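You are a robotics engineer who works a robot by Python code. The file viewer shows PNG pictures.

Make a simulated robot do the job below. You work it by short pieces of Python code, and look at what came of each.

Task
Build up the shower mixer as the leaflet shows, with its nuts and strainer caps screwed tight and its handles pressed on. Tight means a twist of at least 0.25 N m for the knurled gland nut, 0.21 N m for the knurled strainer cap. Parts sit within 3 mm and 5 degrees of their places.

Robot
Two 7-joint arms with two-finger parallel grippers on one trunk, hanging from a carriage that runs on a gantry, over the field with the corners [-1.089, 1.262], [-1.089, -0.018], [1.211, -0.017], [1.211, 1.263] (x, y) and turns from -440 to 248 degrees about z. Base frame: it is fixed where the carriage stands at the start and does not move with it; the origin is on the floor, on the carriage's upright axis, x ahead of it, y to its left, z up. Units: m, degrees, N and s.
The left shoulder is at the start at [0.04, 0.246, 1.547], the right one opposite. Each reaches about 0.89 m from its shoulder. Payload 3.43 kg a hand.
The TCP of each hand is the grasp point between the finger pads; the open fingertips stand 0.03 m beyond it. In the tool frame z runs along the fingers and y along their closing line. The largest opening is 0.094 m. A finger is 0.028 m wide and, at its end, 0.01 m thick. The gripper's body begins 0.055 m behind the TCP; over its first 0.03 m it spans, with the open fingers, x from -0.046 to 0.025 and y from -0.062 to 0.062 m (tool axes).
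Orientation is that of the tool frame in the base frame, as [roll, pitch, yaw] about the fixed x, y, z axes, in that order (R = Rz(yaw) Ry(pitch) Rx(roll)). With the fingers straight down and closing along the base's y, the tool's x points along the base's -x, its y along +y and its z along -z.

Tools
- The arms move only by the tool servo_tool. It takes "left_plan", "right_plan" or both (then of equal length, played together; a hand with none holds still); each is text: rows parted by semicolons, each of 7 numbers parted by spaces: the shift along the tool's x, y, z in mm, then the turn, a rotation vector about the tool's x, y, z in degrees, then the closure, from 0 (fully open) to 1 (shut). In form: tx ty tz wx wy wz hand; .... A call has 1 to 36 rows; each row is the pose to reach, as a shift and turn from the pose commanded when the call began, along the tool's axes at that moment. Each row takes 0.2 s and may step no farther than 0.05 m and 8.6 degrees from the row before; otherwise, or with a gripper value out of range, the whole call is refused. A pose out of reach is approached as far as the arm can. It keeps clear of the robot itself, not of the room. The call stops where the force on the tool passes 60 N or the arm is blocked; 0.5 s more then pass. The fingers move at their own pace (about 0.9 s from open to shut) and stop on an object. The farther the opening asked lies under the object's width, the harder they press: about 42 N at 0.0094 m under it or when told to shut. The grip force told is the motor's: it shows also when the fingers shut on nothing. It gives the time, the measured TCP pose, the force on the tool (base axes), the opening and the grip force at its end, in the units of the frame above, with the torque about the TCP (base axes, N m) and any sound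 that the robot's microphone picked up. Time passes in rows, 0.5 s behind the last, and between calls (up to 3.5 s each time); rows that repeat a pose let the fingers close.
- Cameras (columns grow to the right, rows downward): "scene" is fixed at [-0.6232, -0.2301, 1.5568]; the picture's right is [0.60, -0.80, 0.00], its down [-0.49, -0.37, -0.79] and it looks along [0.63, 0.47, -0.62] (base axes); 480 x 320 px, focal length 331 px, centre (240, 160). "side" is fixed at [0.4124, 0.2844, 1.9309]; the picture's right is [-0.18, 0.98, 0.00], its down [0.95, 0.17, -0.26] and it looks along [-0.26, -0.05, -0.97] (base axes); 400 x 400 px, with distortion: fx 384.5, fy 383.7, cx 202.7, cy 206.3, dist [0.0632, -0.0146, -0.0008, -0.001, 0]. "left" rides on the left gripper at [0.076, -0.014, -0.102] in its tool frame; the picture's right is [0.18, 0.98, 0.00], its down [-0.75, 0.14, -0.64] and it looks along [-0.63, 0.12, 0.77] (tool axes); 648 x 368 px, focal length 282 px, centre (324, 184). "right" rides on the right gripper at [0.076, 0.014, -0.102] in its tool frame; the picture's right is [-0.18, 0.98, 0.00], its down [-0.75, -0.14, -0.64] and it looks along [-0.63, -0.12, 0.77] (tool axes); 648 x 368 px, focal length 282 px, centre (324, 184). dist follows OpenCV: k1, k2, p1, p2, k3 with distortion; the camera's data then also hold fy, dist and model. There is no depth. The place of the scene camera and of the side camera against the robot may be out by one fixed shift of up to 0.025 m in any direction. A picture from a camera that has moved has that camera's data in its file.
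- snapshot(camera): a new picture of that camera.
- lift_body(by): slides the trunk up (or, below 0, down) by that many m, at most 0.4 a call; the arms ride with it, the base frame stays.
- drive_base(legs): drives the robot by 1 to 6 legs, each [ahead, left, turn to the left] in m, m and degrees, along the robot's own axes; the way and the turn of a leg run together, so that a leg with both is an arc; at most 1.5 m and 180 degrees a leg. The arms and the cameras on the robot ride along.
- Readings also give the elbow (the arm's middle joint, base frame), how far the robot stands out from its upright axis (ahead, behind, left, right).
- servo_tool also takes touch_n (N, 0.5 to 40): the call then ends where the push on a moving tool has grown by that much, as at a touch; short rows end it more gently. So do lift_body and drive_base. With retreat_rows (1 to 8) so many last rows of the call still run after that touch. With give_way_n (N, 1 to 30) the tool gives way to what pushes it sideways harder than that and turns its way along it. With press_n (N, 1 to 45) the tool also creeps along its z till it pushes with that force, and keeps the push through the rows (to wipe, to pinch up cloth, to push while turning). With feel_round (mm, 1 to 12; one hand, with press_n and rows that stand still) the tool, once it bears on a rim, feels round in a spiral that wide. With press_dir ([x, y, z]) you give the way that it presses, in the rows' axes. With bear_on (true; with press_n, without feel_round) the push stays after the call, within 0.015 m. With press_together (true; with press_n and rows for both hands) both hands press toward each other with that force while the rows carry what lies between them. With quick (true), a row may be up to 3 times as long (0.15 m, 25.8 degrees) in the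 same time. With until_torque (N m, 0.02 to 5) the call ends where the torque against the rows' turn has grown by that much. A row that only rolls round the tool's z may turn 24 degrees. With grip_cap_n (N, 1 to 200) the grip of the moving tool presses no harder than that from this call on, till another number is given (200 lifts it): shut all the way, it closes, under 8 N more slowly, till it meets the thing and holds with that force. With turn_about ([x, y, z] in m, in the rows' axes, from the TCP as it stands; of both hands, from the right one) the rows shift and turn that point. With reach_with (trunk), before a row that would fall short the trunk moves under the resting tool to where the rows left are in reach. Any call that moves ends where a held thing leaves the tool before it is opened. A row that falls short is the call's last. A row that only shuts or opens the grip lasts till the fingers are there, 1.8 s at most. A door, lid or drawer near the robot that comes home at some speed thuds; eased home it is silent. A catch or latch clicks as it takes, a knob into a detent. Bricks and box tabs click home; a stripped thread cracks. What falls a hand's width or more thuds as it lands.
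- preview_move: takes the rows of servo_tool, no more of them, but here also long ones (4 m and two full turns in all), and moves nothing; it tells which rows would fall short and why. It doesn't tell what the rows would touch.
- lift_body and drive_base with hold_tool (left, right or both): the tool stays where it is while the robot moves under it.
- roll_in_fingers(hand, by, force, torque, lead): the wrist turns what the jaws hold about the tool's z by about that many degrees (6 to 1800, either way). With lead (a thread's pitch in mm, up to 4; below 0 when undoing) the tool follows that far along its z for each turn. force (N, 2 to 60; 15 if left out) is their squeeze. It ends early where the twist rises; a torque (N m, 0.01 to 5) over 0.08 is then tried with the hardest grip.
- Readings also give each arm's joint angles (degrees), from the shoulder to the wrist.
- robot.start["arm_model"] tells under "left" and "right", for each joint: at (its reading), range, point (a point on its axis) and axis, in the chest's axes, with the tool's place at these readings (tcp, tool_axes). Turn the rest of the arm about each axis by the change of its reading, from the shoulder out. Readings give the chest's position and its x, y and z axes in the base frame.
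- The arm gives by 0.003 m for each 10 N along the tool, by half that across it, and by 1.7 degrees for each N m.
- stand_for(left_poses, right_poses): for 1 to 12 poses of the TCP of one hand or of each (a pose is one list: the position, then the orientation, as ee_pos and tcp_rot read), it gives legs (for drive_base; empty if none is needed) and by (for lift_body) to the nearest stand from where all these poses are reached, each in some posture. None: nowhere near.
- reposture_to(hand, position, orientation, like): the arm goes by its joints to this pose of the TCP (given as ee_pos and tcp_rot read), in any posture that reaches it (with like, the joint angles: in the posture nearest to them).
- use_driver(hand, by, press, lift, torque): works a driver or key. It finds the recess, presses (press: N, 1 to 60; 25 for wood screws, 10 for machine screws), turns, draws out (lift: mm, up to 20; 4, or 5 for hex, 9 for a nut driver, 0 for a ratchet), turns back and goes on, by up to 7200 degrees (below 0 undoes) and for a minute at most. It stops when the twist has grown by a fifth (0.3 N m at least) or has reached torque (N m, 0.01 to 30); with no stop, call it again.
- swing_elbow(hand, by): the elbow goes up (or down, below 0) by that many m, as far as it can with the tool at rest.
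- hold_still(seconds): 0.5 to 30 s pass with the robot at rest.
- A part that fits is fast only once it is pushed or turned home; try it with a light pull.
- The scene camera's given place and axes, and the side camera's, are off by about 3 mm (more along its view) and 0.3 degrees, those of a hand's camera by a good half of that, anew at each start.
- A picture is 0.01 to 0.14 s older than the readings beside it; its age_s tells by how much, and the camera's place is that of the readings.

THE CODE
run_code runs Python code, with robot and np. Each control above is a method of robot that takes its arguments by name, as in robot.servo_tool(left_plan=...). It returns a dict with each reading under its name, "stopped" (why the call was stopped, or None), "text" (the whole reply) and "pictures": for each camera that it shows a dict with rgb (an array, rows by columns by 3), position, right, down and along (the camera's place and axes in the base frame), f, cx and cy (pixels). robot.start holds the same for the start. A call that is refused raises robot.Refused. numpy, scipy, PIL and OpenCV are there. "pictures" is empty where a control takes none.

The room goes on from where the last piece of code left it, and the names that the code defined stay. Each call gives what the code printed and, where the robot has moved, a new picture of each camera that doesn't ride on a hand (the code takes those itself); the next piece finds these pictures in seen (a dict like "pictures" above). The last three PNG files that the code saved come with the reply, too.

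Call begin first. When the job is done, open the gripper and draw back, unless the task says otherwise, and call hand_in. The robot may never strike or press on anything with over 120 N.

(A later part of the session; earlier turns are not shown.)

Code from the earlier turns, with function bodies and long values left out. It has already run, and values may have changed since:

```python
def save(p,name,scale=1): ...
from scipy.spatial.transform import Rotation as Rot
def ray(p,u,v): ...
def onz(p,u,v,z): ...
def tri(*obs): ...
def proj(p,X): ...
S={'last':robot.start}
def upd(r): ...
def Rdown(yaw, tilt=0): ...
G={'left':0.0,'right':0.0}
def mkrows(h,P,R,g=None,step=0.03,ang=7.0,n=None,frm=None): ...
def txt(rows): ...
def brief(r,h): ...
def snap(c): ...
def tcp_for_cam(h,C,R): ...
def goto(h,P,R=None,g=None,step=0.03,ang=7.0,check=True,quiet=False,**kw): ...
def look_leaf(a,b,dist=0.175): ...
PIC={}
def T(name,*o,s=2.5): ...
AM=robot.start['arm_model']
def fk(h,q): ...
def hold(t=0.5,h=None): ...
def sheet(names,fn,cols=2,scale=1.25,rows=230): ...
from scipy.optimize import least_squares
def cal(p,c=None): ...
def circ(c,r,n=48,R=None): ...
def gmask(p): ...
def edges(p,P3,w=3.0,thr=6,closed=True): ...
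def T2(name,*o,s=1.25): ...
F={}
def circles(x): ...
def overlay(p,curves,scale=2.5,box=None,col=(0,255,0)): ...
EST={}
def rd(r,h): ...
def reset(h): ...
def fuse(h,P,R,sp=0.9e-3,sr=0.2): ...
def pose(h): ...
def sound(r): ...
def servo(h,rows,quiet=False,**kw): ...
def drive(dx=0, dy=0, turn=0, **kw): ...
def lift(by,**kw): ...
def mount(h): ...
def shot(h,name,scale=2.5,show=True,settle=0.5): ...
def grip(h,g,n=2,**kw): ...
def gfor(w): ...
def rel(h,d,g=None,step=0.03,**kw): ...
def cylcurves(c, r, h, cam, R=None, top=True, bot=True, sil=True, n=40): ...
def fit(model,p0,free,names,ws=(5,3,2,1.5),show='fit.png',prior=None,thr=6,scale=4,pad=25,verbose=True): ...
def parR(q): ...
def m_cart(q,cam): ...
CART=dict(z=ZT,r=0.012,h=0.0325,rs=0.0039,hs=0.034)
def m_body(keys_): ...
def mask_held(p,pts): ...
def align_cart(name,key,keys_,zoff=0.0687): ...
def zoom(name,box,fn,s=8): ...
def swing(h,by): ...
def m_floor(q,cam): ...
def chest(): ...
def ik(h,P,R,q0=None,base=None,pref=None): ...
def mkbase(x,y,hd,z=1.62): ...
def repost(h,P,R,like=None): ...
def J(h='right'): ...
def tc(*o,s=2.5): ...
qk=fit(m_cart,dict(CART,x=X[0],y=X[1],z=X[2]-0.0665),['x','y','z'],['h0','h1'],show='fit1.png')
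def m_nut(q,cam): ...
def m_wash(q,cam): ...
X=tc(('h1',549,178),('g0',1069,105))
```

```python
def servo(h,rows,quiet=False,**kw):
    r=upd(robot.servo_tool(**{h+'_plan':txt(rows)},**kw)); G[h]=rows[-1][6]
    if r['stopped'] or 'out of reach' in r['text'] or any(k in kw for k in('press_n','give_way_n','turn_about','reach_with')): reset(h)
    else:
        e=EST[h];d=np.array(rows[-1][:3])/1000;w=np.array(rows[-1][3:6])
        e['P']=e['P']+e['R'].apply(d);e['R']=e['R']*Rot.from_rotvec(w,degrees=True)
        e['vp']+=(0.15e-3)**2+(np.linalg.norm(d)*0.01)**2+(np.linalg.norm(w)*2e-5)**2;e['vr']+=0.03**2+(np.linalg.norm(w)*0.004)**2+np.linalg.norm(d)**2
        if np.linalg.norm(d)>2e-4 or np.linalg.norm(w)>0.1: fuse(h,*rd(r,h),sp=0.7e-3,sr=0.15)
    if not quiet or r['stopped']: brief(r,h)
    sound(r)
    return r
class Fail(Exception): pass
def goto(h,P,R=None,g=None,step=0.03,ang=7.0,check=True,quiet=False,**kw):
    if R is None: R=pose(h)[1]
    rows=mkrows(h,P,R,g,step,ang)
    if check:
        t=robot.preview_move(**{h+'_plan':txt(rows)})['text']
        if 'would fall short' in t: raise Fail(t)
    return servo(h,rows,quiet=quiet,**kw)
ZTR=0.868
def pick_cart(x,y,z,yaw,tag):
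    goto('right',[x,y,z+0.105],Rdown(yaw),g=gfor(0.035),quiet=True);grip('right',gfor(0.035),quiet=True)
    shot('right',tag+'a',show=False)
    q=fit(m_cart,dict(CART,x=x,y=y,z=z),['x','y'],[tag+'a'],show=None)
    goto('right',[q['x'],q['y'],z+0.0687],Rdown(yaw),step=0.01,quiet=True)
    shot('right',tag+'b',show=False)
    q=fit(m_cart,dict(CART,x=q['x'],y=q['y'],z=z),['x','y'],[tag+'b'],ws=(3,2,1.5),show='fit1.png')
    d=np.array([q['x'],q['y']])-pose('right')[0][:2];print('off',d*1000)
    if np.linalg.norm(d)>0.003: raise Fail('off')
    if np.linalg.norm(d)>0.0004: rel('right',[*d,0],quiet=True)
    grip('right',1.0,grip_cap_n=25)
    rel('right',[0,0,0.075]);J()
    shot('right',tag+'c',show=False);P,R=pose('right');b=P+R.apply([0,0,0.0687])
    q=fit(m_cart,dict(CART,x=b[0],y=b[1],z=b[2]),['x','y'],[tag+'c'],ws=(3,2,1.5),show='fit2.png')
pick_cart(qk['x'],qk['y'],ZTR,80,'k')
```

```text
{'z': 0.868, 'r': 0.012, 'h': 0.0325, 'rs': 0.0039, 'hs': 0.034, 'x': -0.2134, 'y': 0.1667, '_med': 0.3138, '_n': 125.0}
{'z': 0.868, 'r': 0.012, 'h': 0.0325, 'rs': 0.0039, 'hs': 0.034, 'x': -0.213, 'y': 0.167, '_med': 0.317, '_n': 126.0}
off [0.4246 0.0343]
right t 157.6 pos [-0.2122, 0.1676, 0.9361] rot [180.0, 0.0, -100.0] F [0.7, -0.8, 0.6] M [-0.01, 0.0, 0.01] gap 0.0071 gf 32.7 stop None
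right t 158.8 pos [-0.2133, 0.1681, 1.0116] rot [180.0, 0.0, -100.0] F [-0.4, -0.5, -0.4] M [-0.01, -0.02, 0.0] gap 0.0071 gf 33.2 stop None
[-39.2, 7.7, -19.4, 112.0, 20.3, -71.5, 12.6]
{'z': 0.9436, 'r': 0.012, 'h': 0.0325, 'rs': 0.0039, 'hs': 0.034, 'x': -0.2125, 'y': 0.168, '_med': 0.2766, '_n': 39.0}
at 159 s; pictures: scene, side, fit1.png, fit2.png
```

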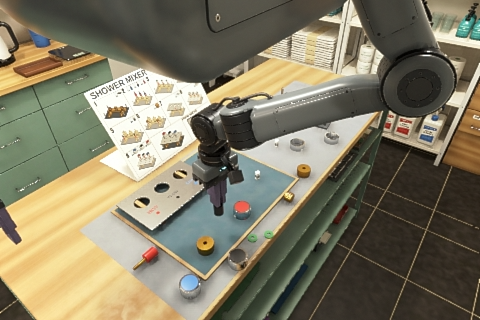

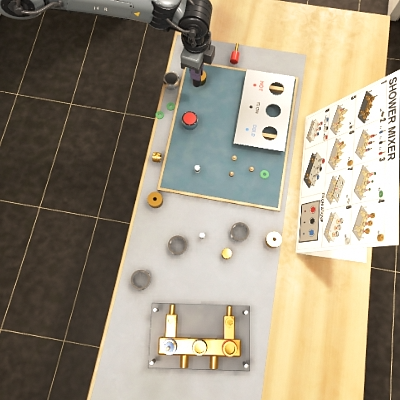

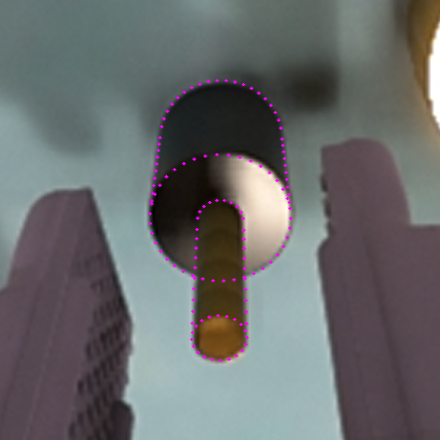

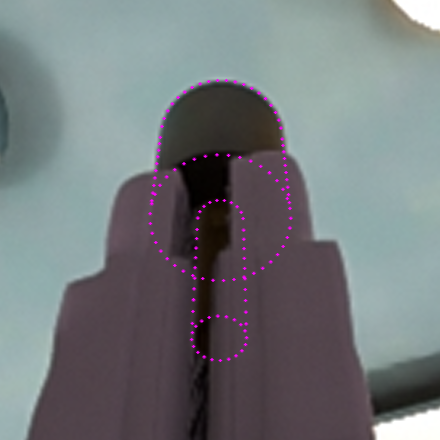

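```python
def base_to(x,y=None,hd=None):
    b=S['last']['robot x, y, heading']
    return drive(dx=x-b[0],dy=0 if y is None else y-b[1],turn=0 if hd is None else hd-b[2])
goto('right',[-0.17,0.28,1.06],Rdown(80),quiet=True)
base_to(0.25,0.0)
goto('right',[*F['bm'][:2],1.06],Rdown(70),quiet=True)
goto('right',[*F['bm'][:2],0.917+0.0687+0.015],Rdown(70));J()
shot('right','k5')
d=align_cart('k5','bm',['bm','bh','ih','p3'])
print(robot.preview_move(right_plan='0 0 20 0 0 0 1; 0 0 40 0 0 0 1')['text'])
```

```text
base [0.2506, -0.001, 91.4] None [0.0067, 0.2694, 1.171] [0.4672, 0.2833, 1.0613]
right t 166.2 pos [0.4962, 0.3067, 0.9998] rot [179.8, -0.1, -109.8] F [0.3, 0.2, -0.1] M [0.0, -0.01, 0.0] gap 0.0068 gf 32.9 stop None
[-19.8, -3.8, 1.9, 98.6, 13.5, -78.4, 5.1]
{'z': 0.9318, 'r': 0.012, 'h': 0.0325, 'rs': 0.0039, 'hs': 0.034, 'x': 0.4973, 'y': 0.3066, '_med': 0.298, '_n': 31.0}
{'dx': 0.0005, 'dy': 0.0007, '_med': 0.1254, '_n': 166.0}
in hand [-0.1974 -0.6038 68.6985] need [0.6357 1.3073]
every row is in reach
at 167 s; pictures: scene, side, k5.png, fit1.png, fit2.png
```

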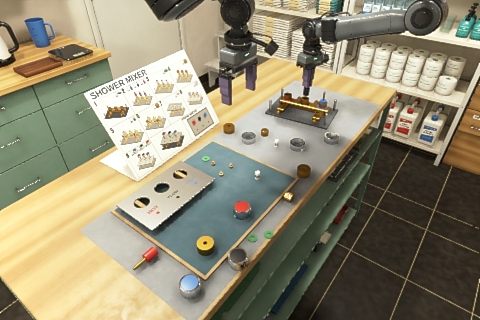

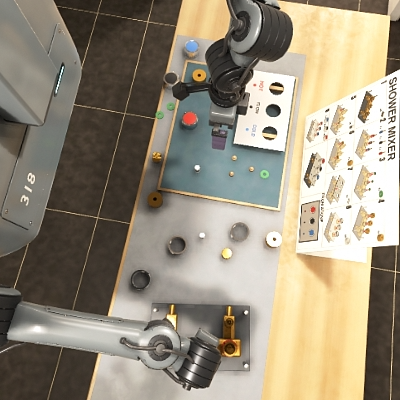

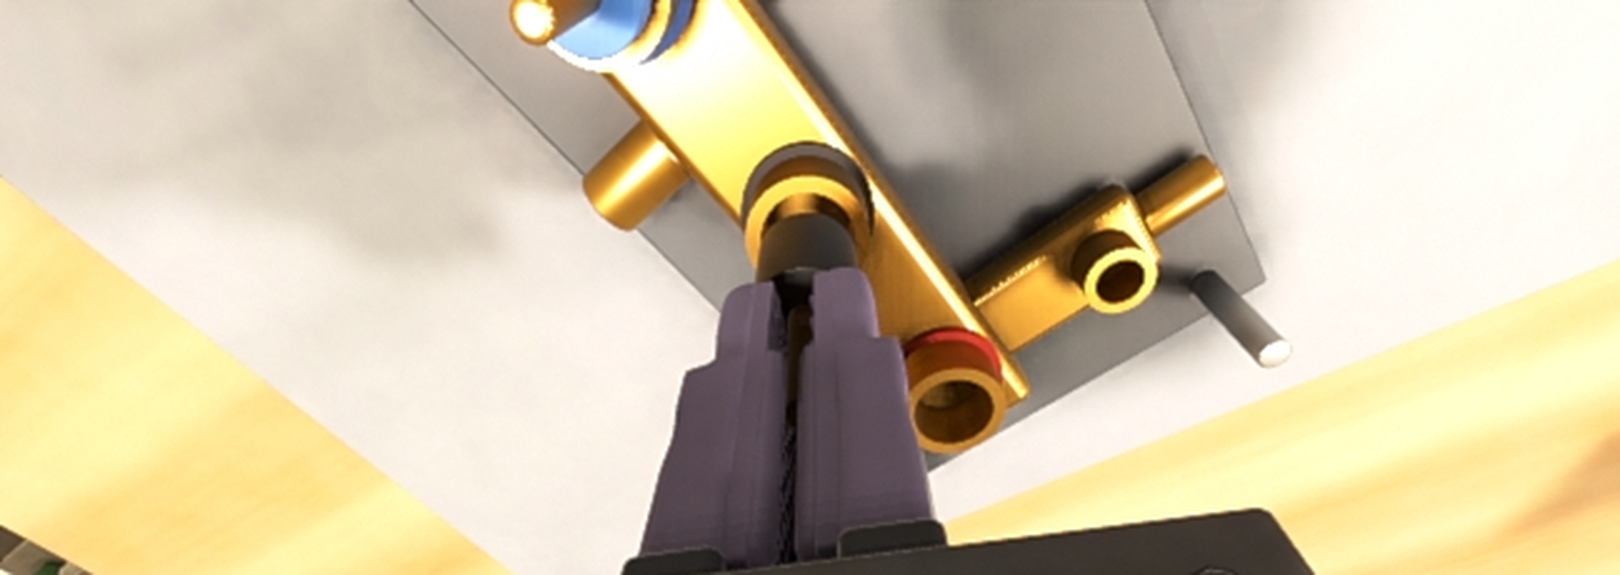

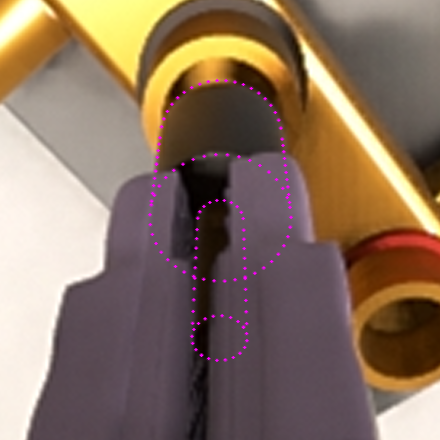

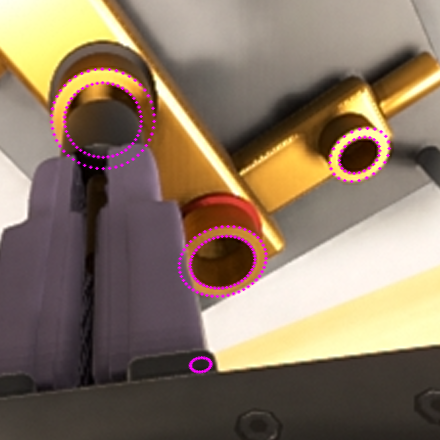

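```python
def body_fix(name,keys_,show='fit2.png'):
    qb=fit(m_body(keys_),dict(dx=0,dy=0,dz=0),['dx','dy','dz'],[name],ws=(3,2,1.5),show=show,verbose=False)
    D=np.array([qb['dx'],qb['dy'],qb['dz']]);print('body seen at',D*1000,'med',round(qb['_med'],2),qb['_n']);return D
def align_cart(name,key,keys_,zoff=0.0687):
    p=PIC[name];P,R=p['tcp'];b=P+R.apply([0,0,zoff])
    qc=fit(m_cart,dict(CART,x=b[0],y=b[1],z=b[2]),['x','y'],[name],ws=(3,2,1.5),show='fit1.png',verbose=False)
    c=np.array([qc['x'],qc['y'],qc['z']]);mask_held(p,[circ(c,0.012),circ(c+[0,0,0.0325],0.012)])
    d=F[key]+body_fix(name,keys_)-c;print('in hand',R.inv().apply(c-P)*1000,'need',d*1000);return d[:2]
rel('right',[*d,-0.012],step=0.004,quiet=True)
shot('right','k6',show=False)
d=align_cart('k6','bm',['bm','bh','ih','p4'])
if np.linalg.norm(d)>0.0003:
    rel('right',[*d,0],quiet=True);shot('right','k6',show=False)
    d=align_cart('k6','bm',['bm','bh','ih','p4'])
r=rel('right',[0,0,-0.028],step=0.001,touch_n=5)
print('bottom z',pose('right')[0][2]-0.0687)
shot('right','g9',show=False);zoom('g9',(270,45,380,150),'z.png',6)
```

```text
body seen at [ 0.2549  0.9155 -0.9304] med 0.14 181
in hand [ 1.5483  0.2008 68.7021] need [ 0.8003  2.0669 -3.7829]
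body seen at [-0.4115  0.1907 -0.5684] med 0.14 203
in hand [-0.0916 -0.5419 68.6983] need [-2.2529 -1.8623 -3.4911]
right t 171.1 pos [0.5011, 0.3098, 0.9842] rot [179.8, 0.0, -109.8] F [1.1, 0.2, -0.1] M [-0.01, -0.02, 0.02] gap 0.0068 gf 33.0 stop stopped in row 7 (right hand): the force on the tool changed by as much as was asked; the commanded pose now lies on the row's line, as far along as the tool got
   >> stopped in row 7 (right hand): the force on the tool changed by as much as was asked; the commanded pose now lies on the row's line, as far along as the tool got
bottom z 0.9155
at 172 s; pictures: scene, side, fit1.png, fit2.png, z.png
```

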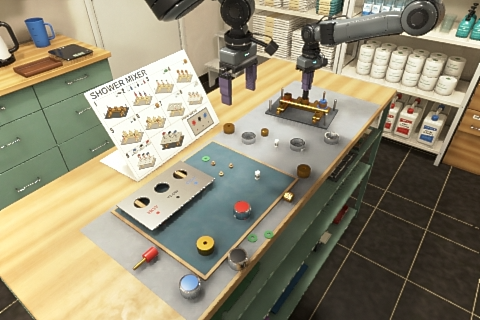

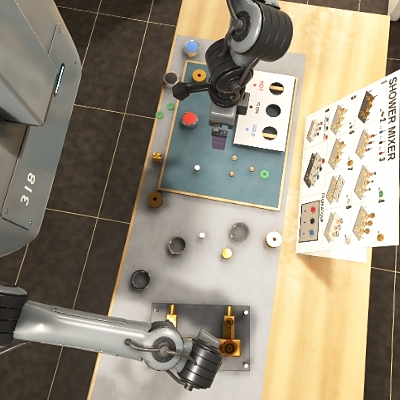

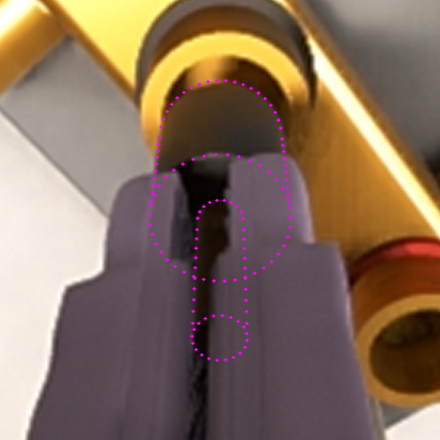

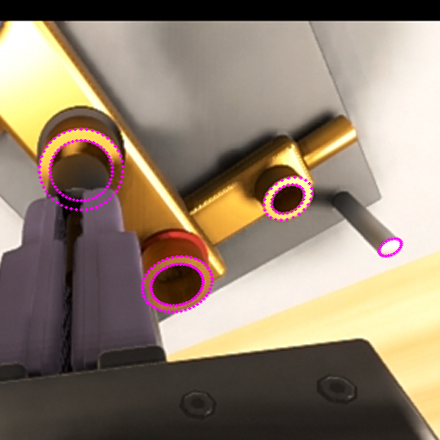

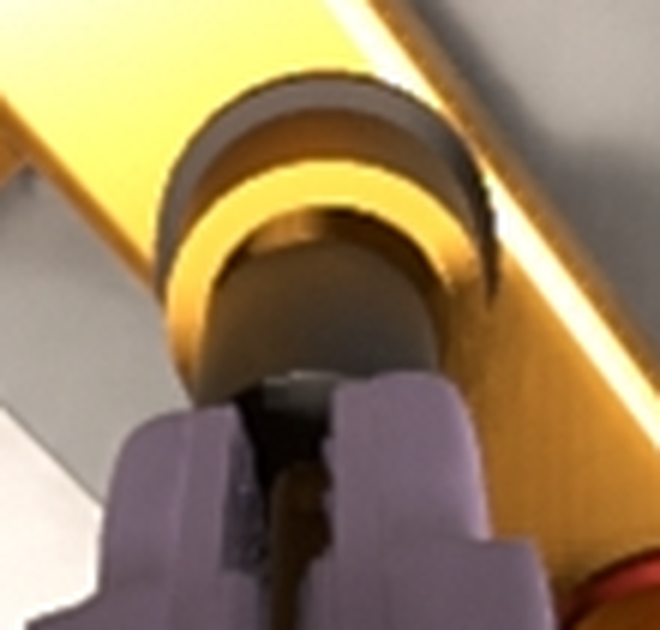

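```python
def align(key,keys_,inhand,maskf,tag='al',tol=0.00035,zgap=None,target=None,it=4):
    for i in range(it):
        p=shot('right',tag,show=False);P,R=p['tcp'];c=P+R.apply(inhand)
        mask_held(p,maskf(c))
        D=body_fix(tag,keys_);d=(F[key] if target is None else target)+D-c
        print('need',d*1000)
        if np.linalg.norm(d[:2])>0.008: raise Fail('far')
        if np.linalg.norm(d[:2])<tol: return d
        rel('right',[d[0],d[1],0],quiet=True)
    if np.linalg.norm(d[:2])>0.001: raise Fail('no convergence')
    return d
CIN=np.array([-0.0002,-0.0004,0.0687]);cmask=lambda c:[circ(c,0.012),circ(c+[0,0,0.0325],0.012)]
rel('right',[0,0,0.004],quiet=True)
align('bm',['bm','bh','ih','p4'],CIN,cmask)
r=rel('right',[0,0,-0.028],step=0.001,touch_n=5)
print('bottom z',pose('right')[0][2]-0.0687)
shot('right','g9',show=False);zoom('g9',(270,45,380,150),'z.png',6)
```

```text
body seen at [0.9427 0.1985 0.4879] med 0.14 200
need [-1.4862 -2.6364 -2.9804]
body seen at [0.8659 0.6445 0.5193] med 0.14 179
need [-0.2645  0.7479 -2.9718]
body seen at [0.8007 1.082  0.4905] med 0.12 180
need [-0.2933  0.7933 -2.9922]
body seen at [0.5912 0.922  0.424 ] med 0.14 177
need [ 0.2513  0.0526 -2.8942]
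right t 181.8 pos [0.4977, 0.308, 0.9615] rot [179.8, -0.1, -109.8] F [-0.2, -0.6, 0.5] M [-0.03, 0.01, -0.03] gap 0.0068 gf 33.4 stop stopped in row 29 (right hand): the force on the tool changed by as much as was asked; the commanded pose now lies on the row's line, as far along as the tool got
   >> stopped in row 29 (right hand): the force on the tool changed by as much as was asked; the commanded pose now lies on the row's line, as far along as the tool got
bottom z 0.8928
at 182 s; pictures: scene, side, fit2.png, z.png
```

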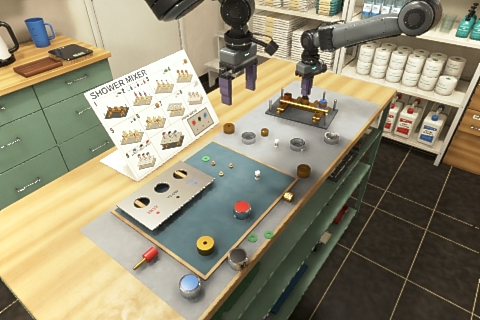

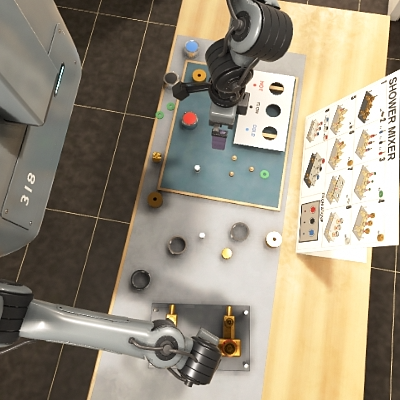

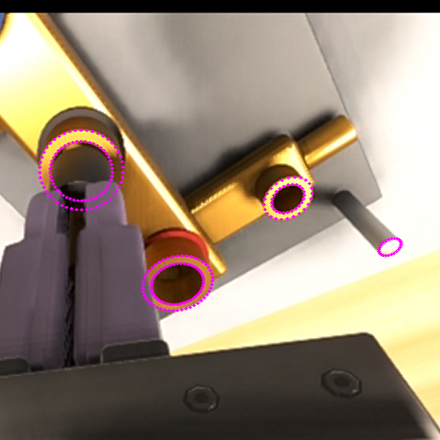

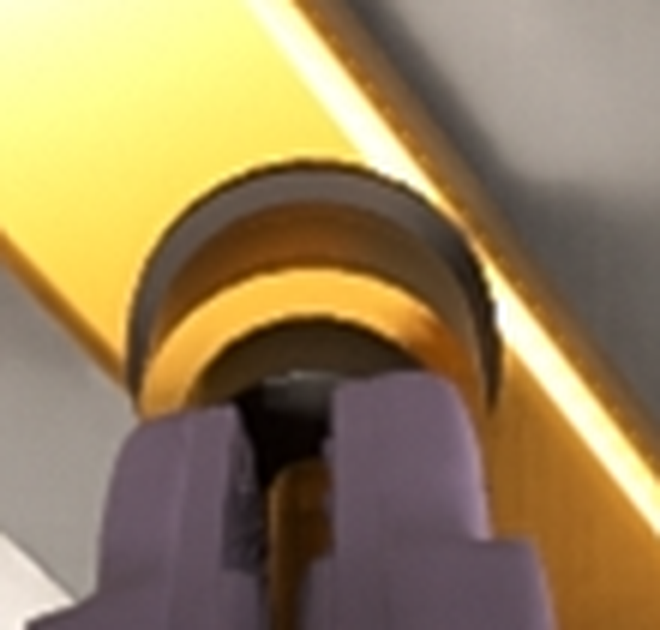

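```python
grip('right',gfor(0.03),quiet=True)
rel('right',[0,0,0.06],quiet=True)
goto('right',[0.49,0.27,1.03],Rdown(40),g=0,quiet=True);shot('right','m0');J()
goto('right',[0.53,0.27,1.02],Rdown(10),g=0,quiet=True);shot('right','m1',show=False);J()
goto('right',[0.50,0.25,1.02],Rdown(90),g=0,quiet=True);shot('right','m2',show=False);J()
def m_cart_in(q,cam):
    c=np.array([q['x'],q['y'],q['z']])
    return [(circ(c+[0,0,q['h']],q['r'],40),True)]+cylcurves(c+[0,0,q['h']],q['rs'],q['hs'],cam,n=20)
for k,fn in(('bc','fit1.png'),('bm','fit2.png')):
    q=fit(m_cart_in,dict(CART,x=F[k][0],y=F[k][1],z=0.897),['x','y','z','hs'],['m0','m1','m2'],show=fn)
for n in('m0','m1','m2'): body_fix(n,['bh','ih','ic','p1','p2','p3','p4'],show=None)
```

```text
[-26.1, -3.7, -3.4, 107.8, 30.7, -80.4, 22.6]
[-22.2, -10.9, 7.6, 104.5, 38.6, -78.7, 32.2]
[-30.3, -1.6, 1.9, 108.8, 3.9, -78.4, -4.5]
{'z': 0.8963, 'r': 0.012, 'h': 0.0325, 'rs': 0.0039, 'hs': 0.0344, 'x': 0.5081, 'y': 0.234, '_med': 0.4224, '_n': 244.0}
{'z': 0.8964, 'r': 0.012, 'h': 0.0325, 'rs': 0.0039, 'hs': 0.0356, 'x': 0.4966, 'y': 0.3067, '_med': 0.2839, '_n': 254.0}
body seen at [ 0.4032 -0.196   0.0836] med 0.3 135
body seen at [ 0.1515 -0.0345 -0.8656] med 0.22 110
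body seen at [-0.4835  0.6513 -0.0824] med 0.14 176
at 191 s; pictures: scene, side, m0.png, fit1.png, fit2.png
```

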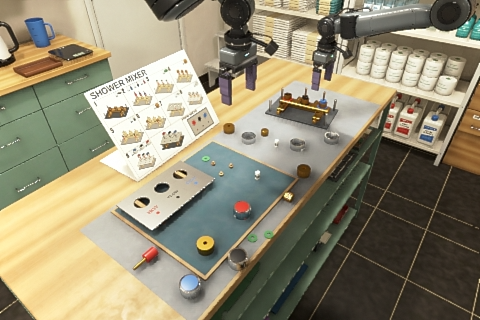

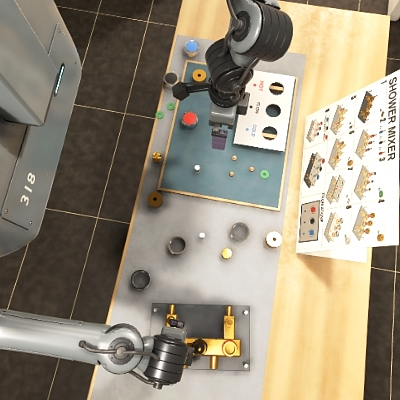

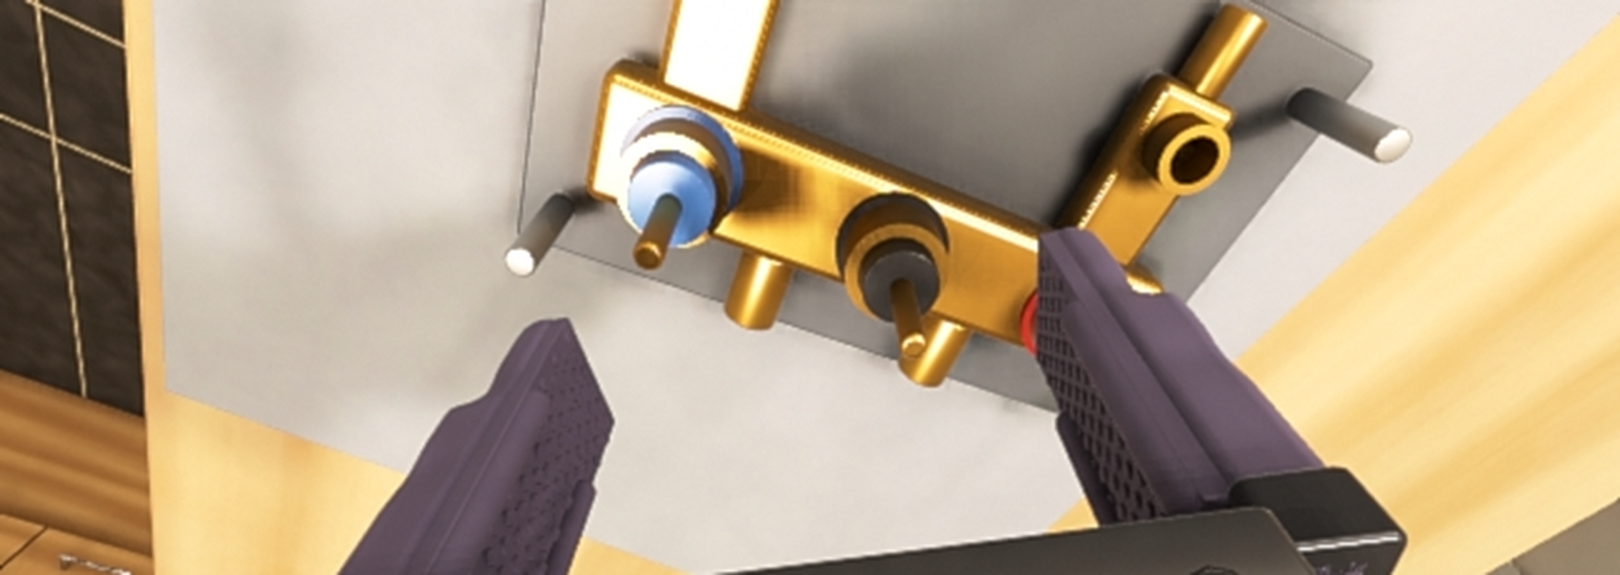

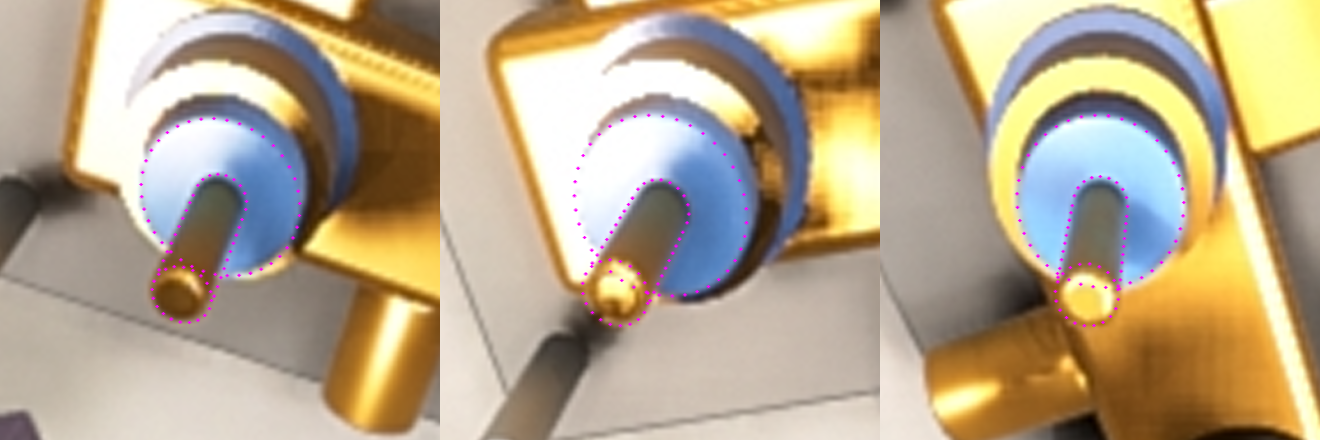

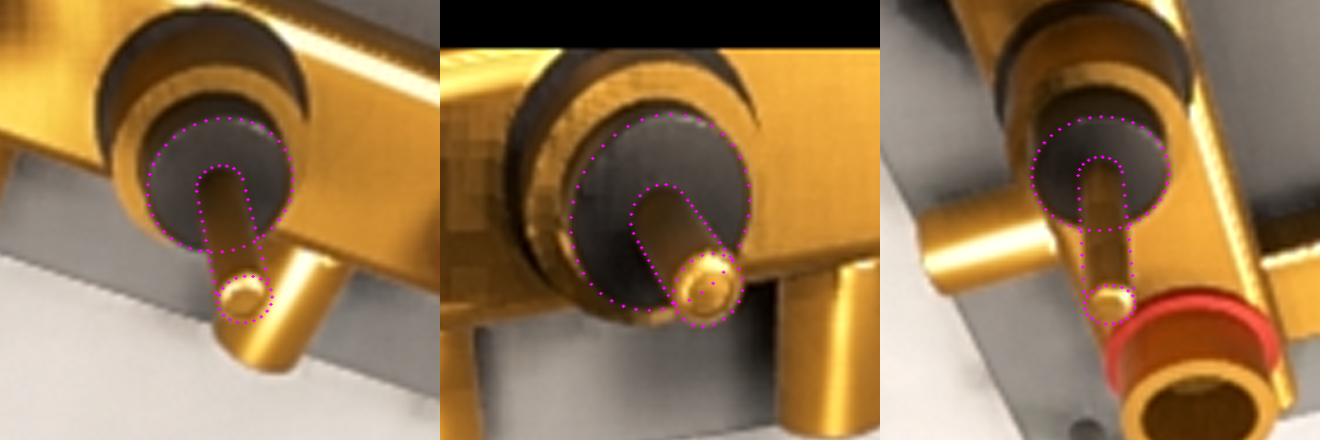

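```python
def m_cart_l(q,cam):
    R=Rot.from_euler('z',q['yaw']*100)*Rot.from_euler('y',90,degrees=True)
    c=np.array([q['x'],q['y'],q['z']])
    return cylcurves(c,q['r'],q['h'],cam,R)+cylcurves(c+R.apply([0,0,q['h']]),q['rs'],q['hs'],cam,R,n=20)
a=onz(PIC['b1'],880/2.5,203/2.5,0.872);b=onz(PIC['b1'],1055/2.5,237/2.5,0.872);print(a,b)
qr=fit(m_cart_l,dict(CART,x=a[0],y=a[1],z=0.872,yaw=np.arctan2(*(b-a)[[1,0]])/100),['x','y','yaw'],['b1','b2'])
print(np.degrees(qr['yaw']*100))
G0=np.array([-0.345,0.26,0.872])
for bs in [(-0.4,0,90),(-0.4,0,120),(-0.3,0,135),(-0.1,0,180),(-0.5,0.2,45),(-0.65,0.45,0),(-0.55,0.1,60)]:
    print(bs)
    for R in [Rdown(0,45),Rdown(0,-45),Rdown(180,-45),Rdown(180,45)]:
        print('   ',*ik('right',G0-R.apply([0,0,0.02]),R,base=mkbase(*bs,z=1.55)))
```

```text
[-0.3557  0.2578  0.872 ] [-0.4218  0.258   0.872 ]
{'z': 0.872, 'r': 0.012, 'h': 0.0325, 'rs': 0.0039, 'hs': 0.034, 'x': -0.3538, 'y': 0.2576, 'yaw': 0.0314, '_med': 0.3482, '_n': 166.0}
179.7279725442694
(-0.4, 0, 90)
    [  15.9   -7.2  -77.7   47.     6.4 -101.2  155.1] 0.0002
    [ -9.9  10.4 -10.9  71.9 -61.  -26.4 149.1] 0.0002
    [  16.    -7.1  -74.8   47.1   -5.3 -101.2  -15.3] 0.0002
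    [ -8.2  15.3 -19.1  73.  -57.2 -20.8 -25.5] 0.0002
(-0.4, 0, 120)
    [   2.1   10.1  -55.1   69.4    6.8 -107.3  165. ] 0.0002
    [-34.3  17.4  -0.8  86.5 -44.2  -8.1 158.8] 0.0002
    [   1.3    9.6  -51.7   69.5   -2.2 -107.2   -8.4] 0.0002
    [-33.3  26.  -11.6  87.8 -35.   -3.3 -13.3] 0.0002
(-0.3, 0, 135)
    [   3.5    2.8  -44.4   62.     8.7 -107.8  168.1] 0.0002
    [-36.7  17.4 -11.   90.4 -23.1  -6.4 169. ] 0.0002
    [   2.9    2.4  -41.    62.3   -0.8 -107.8   -4.7] 0.0002
    [-32.9  28.2 -25.5  91.1 -10.9  -3.8  -0.1] 0.0002
(-0.1, 0, 180)
    [ 21.   -3.8  -9.7  25.3  81.  -97.4 106.4] 0.0018
    [ -25.3   36.2  -50.2   89.2   38.1  -15.2 -141.6] 0.0002
    [   2.6    1.1   -0.2   60.3    2.9 -107.9   -3.5] 0.0002
    [-32.3  29.8 -36.5  90.2  30.1 -11.1  30.3] 0.0002
(-0.5, 0.2, 45)
    [-22.2 -14.1 -54.5  52.8  81.  -17.5  44.5] 0.0004
    [  1.   14.7 -29.6  63.9 -80.8 -33.1 137.1] 0.0002
    [  19.2    4.8 -115.3   72.5   -9.2 -102.   -15. ] 0.0002
    [  2.2  16.4 -33.5  64.6 -79.2 -29.8 -41.3] 0.0002
(-0.65, 0.45, 0)
    [-19.6  25.1 -47.3  86.3  35.1 -19.8  29.7] 0.0002
    [  15.7   -4.2   -2.2   43.    -0.5 -103.8    5.2] 0.0002
    [ -11.8   30.5  -61.4   85.4   41.4  -24.7 -141.4] 0.0002
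    [ 35.9 -10.2   3.7   5.   52.6 -83.4 137.1] 0.0003
(-0.55, 0.1, 60)
    [-10.6 -20.  -41.   47.3  81.  -22.8  45.2] 0.0016
    [  5.3  12.7 -15.3  54.7 -81.  -32.9 136. ] 0.0002
    [ 19.9   8.3 -98.2  69.3  -7.3 -99.4 -20.8] 0.0002
    [  5.6  13.4 -16.9  55.  -80.5 -31.5 -43.3] 0.0001
at 191 s; pictures: fit.png
```

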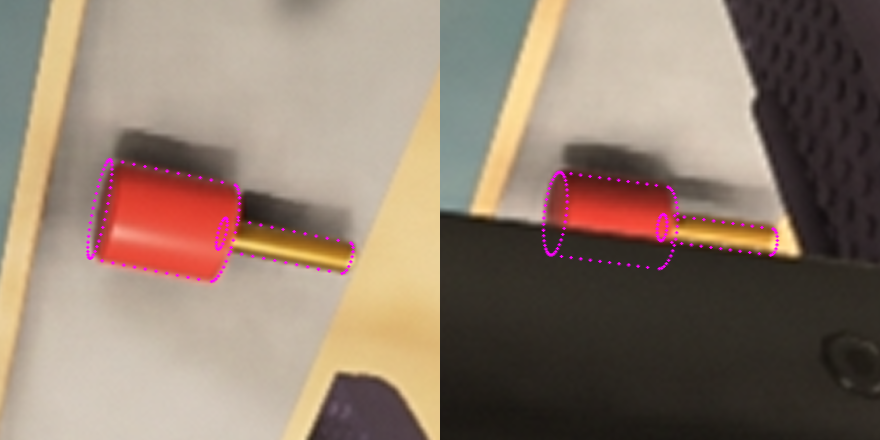

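```python
print(S['last']['stands out'],S['last']['left_joint angles'],S['last']['left_elbow'])
goto('right',[0.47,0.27,1.08],Rdown(90),g=0,quiet=True)
base_to(0.0,0.0)
repost('left',[-0.25,0.22,1.17],Rdown(90),like=[-20,5,0,120,0,-95,0])
print(S['last']['stands out'])
drive(turn=45)
p=shot('left','room',show=False);save(p,'room.png',2)
```

```text
[0.384, 0.168, 0.578, 0.321] [43.6, 55.0, -76.3, 126.3, -84.1, -35.4, 154.9] [-0.2634, 0.1832, 1.4635]
base [-0.0056, -0.0032, 91.5] None [-0.2446, 0.2695, 1.1695] [0.2178, 0.2685, 1.0795]
left t 198.2 pos [-0.2505, 0.2198, 1.1704] rot [179.9, 0.2, -90.1] F [0.0, 0.5, 0.6] M [0.0, 0.01, 0.01] gap 0.0937 gf 0.0 stop None
[-35.7, 7.8, -6.8, 136.2, 12.7, -99.9, -4.1] [-0.2886, -0.138, 1.3283]
[0.309, 0.202, 0.346, 0.316]
base [-0.0066, -0.0019, 136.1] None [-0.3324, -0.0171, 1.1706] [-0.0332, 0.3466, 1.0804]
at 201 s; pictures: scene, side, room.png
```

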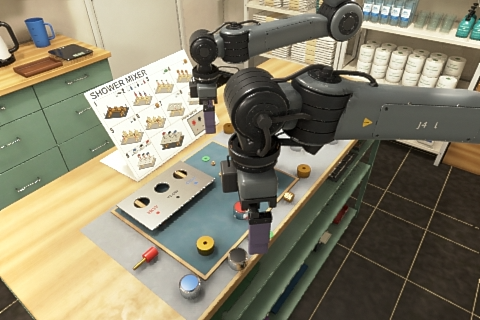

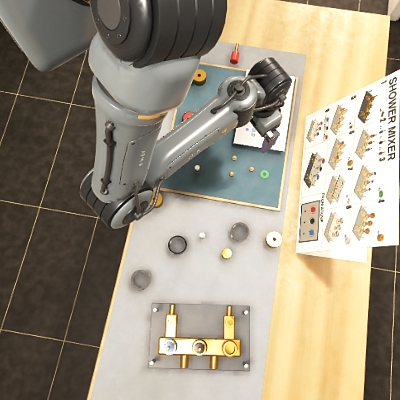

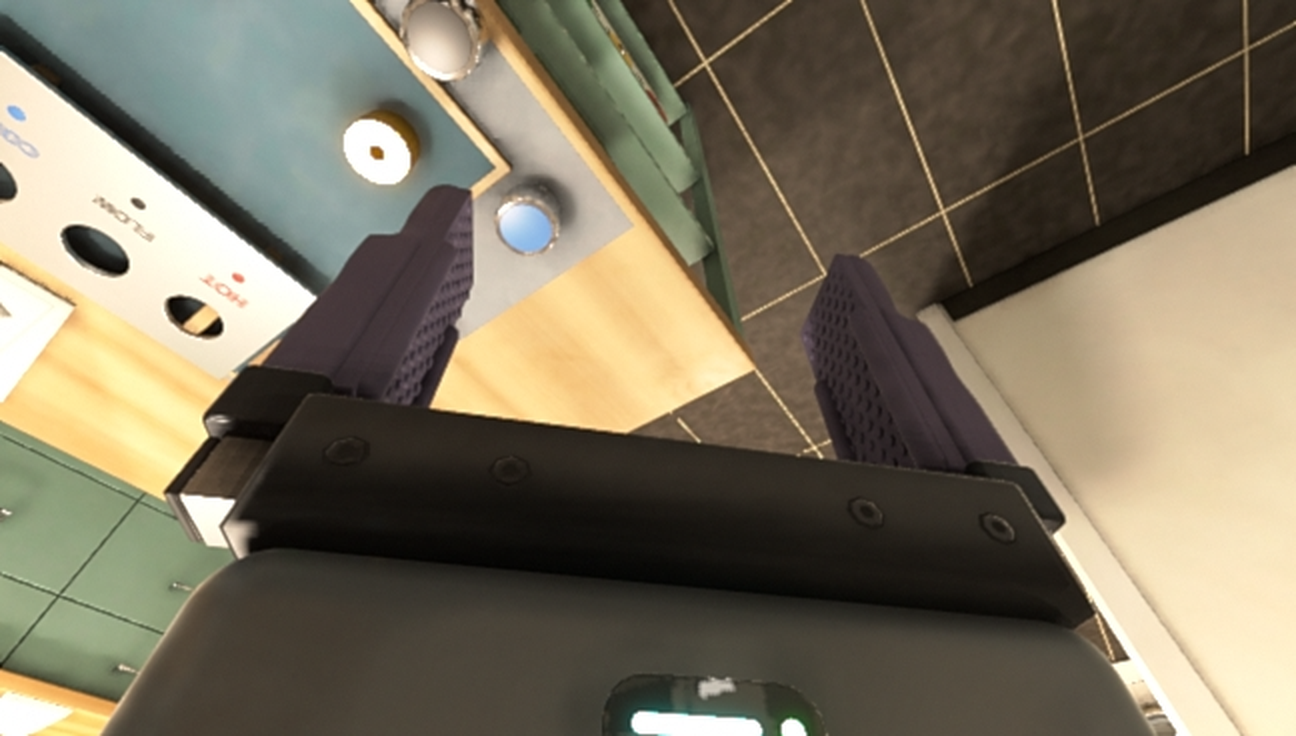

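```python
base_to(-0.10,0.0,178)
lift(-0.05)
goto('right',[-0.375,0.258,0.99],Rdown(180),g=0);J()
shot('right','r0')
goto('right',[-0.41,0.258,0.95],Rdown(180,-40),g=gfor(0.05));J()
shot('right','r1')
qr=fit(m_cart_l,qr,['x','y','yaw'],['r0','r1']);print(np.degrees(qr['yaw']*100))
```

```text
base [-0.0945, 0.0004, 177.1] None [-0.3344, -0.2276, 1.1701] [-0.3484, 0.2418, 1.0793]
chest [-0.0956, 0.0026, 1.5697] None [-0.3338, -0.2286, 1.1216] [-0.348, 0.2409, 1.029]
right t 206.3 pos [-0.3758, 0.2576, 0.9918] rot [-179.6, -0.2, 0.0] F [-0.5, -0.6, -0.6] M [0.02, 0.02, 0.01] gap 0.0941 gf 0.0 stop None
[-23.2, 0.8, -2.2, 107.7, 4.4, -84.5, -4.7]
right t 210.0 pos [-0.4089, 0.2575, 0.9482] rot [179.7, -40.2, 0.4] F [-0.7, 0.0, -0.3] M [0.01, 0.02, -0.03] gap 0.0509 gf 0.0 stop None
[13.6, -4.5, 19.4, 53.8, -54.0, -114.7, 40.5]
{'z': 0.872, 'r': 0.012, 'h': 0.0325, 'rs': 0.0039, 'hs': 0.034, 'x': -0.3539, 'y': 0.2588, 'yaw': 0.0313, '_med': 0.5478, '_n': 190.0}
179.46461078510967
at 210 s; pictures: scene, side, r0.png, r1.png, fit.png
```

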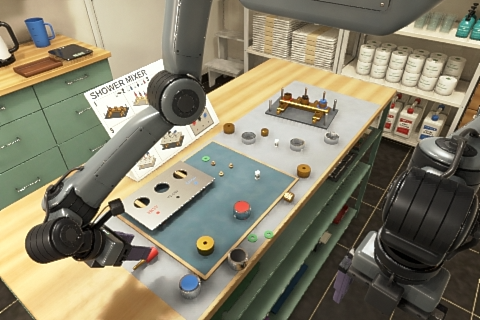

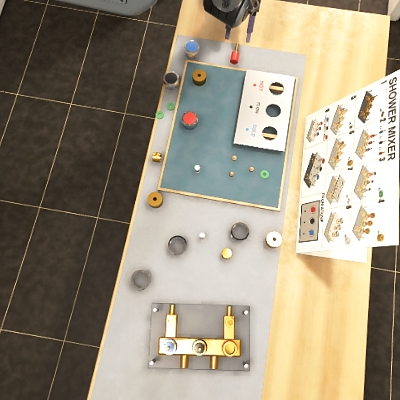

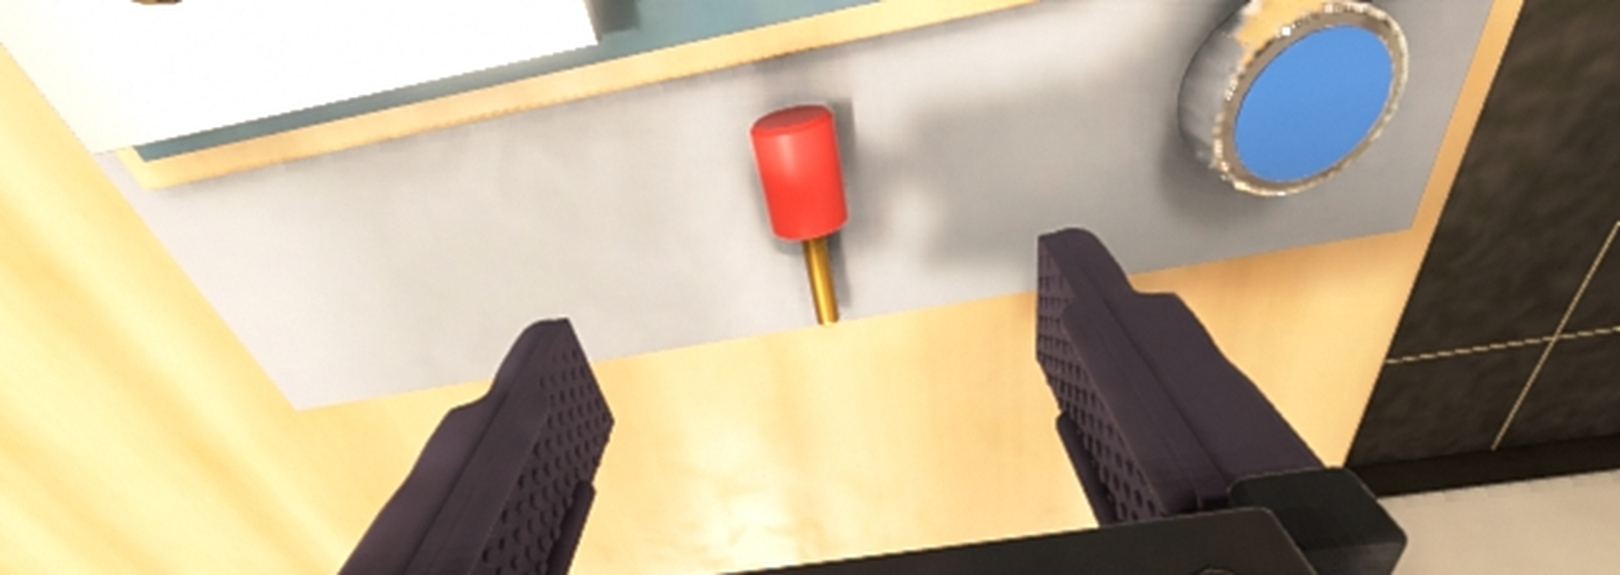

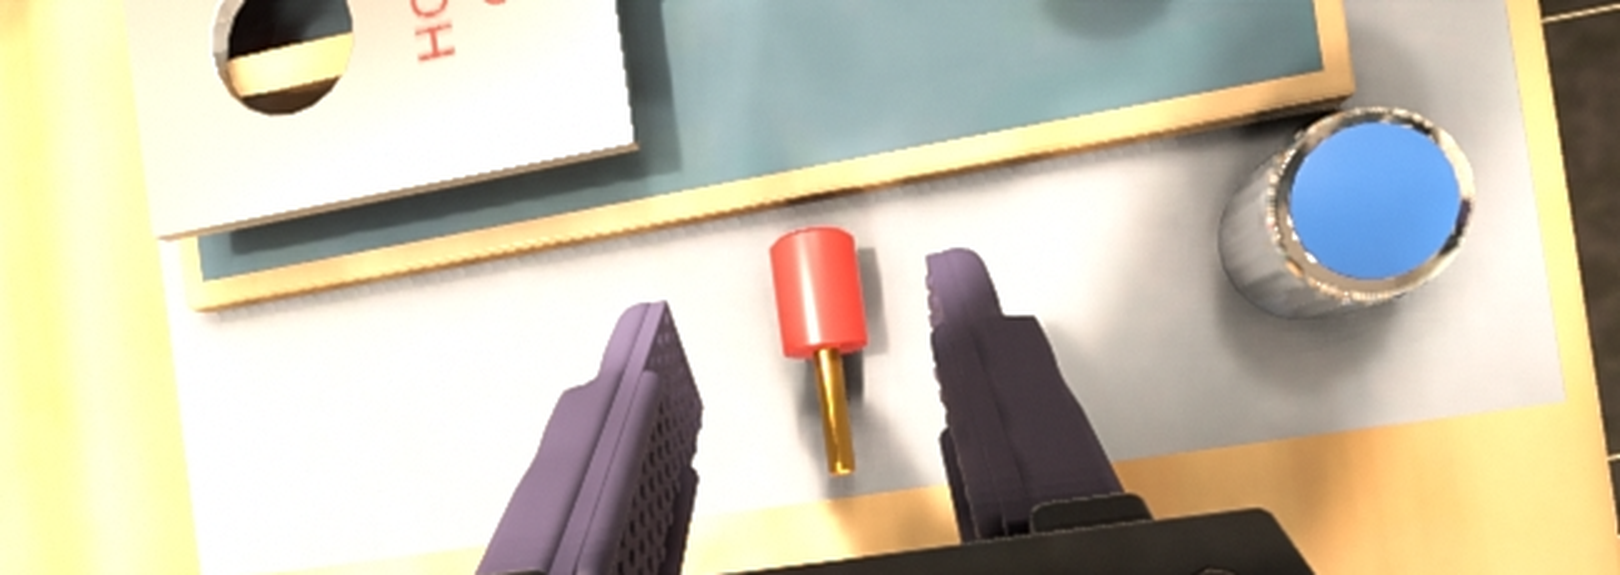

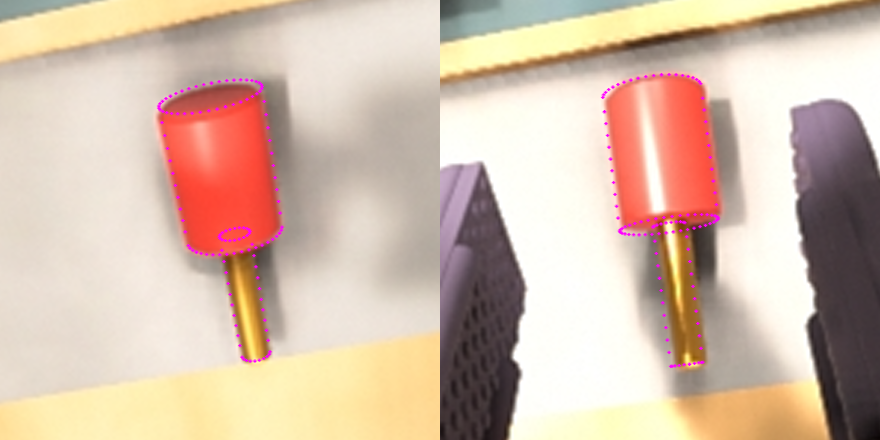

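```python
R=Rdown(179.5,-40)
tip=np.array([-0.3695,0.2584,0.871])
goto('right',tip-R.apply([0,0,0.03])+[0,0,0.012],R,step=0.01);J()
shot('right','r2',show=False)
qr=fit(m_cart_l,qr,['x','y','z'],['r2'],prior={'z':0.0002});print(pose('right')[0])
```

```text
right t 211.9 pos [-0.3891, 0.2629, 0.9052] rot [179.7, -40.2, -0.1] F [0.4, 0.6, -0.1] M [0.01, 0.01, 0.01] gap 0.05 gf 0.2 stop None
[14.0, 0.8, 10.7, 44.5, -50.4, -102.6, 40.7]
{'z': 0.8671, 'r': 0.012, 'h': 0.0325, 'rs': 0.0039, 'hs': 0.034, 'x': -0.3538, 'y': 0.2593, 'yaw': 0.0313, '_med': 0.4134, '_n': 98.0}
[-0.3891  0.2608  0.9055]
at 212 s; pictures: scene, side, fit.png
```

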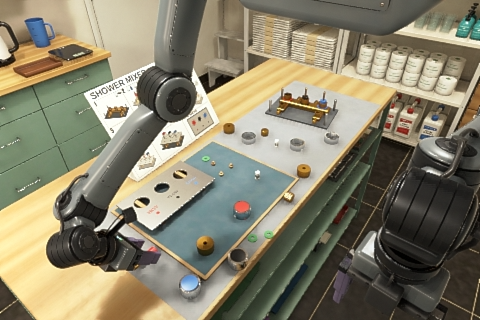

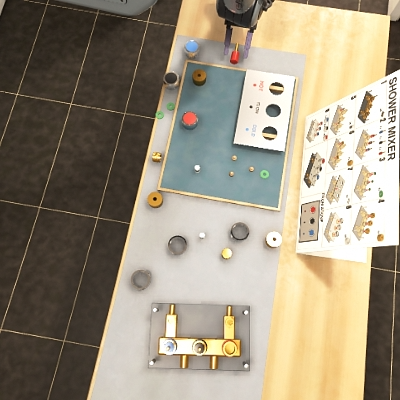

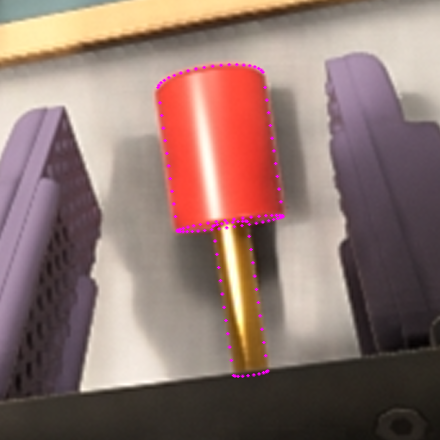

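```python
rel('right',[0,-0.0015,0],quiet=True)
r=rel('right',[0,0,-0.0115],step=0.001,touch_n=3)
if r['stopped']: rel('right',[0,0,0.001],quiet=True)
shot('right','r3',show=False)
qr=fit(m_cart_l,dict(qr,z=0.872),['x','y'],['r3'],show='fit1.png');print(pose('right')[0])
grip('right',1.0,grip_cap_n=30)
Pg,Rg=pose('right')
rel('right',[0,0,0.07],step=0.015);J()
shot('right','r4');
```

```text
right t 215.6 pos [-0.3889, 0.2592, 0.8948] rot [-179.8, -39.8, -0.5] F [0.7, -0.8, -0.1] M [-0.04, -0.04, 0.0] gap 0.05 gf 0.1 stop None
{'z': 0.872, 'r': 0.012, 'h': 0.0325, 'rs': 0.0039, 'hs': 0.034, 'x': -0.3535, 'y': 0.259, 'yaw': 0.0313, '_med': 0.3463, '_n': 79.0}
[-0.3888  0.259   0.8944]
right t 218.2 pos [-0.3889, 0.2592, 0.8949] rot [-179.8, -39.8, -0.5] F [-0.4, 0.8, 0.1] M [0.01, 0.04, -0.01] gap 0.0234 gf 24.5 stop None
right t 219.5 pos [-0.3899, 0.2595, 0.9448] rot [-179.8, -39.8, -0.5] F [-0.1, -0.1, 0.3] M [-0.01, 0.0, -0.01] gap 0.0234 gf 25.1 stop None
   >> right hand out of reach, approached as far as the arm can: row 4 (row 4: the arm would meet the robot's body; short by 0.008 m and 0.0 degrees)
[9.9, -5.2, 19.8, 58.0, -54.4, -114.7, 40.5]
at 220 s; pictures: scene, side, fit1.png, r4.png
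```

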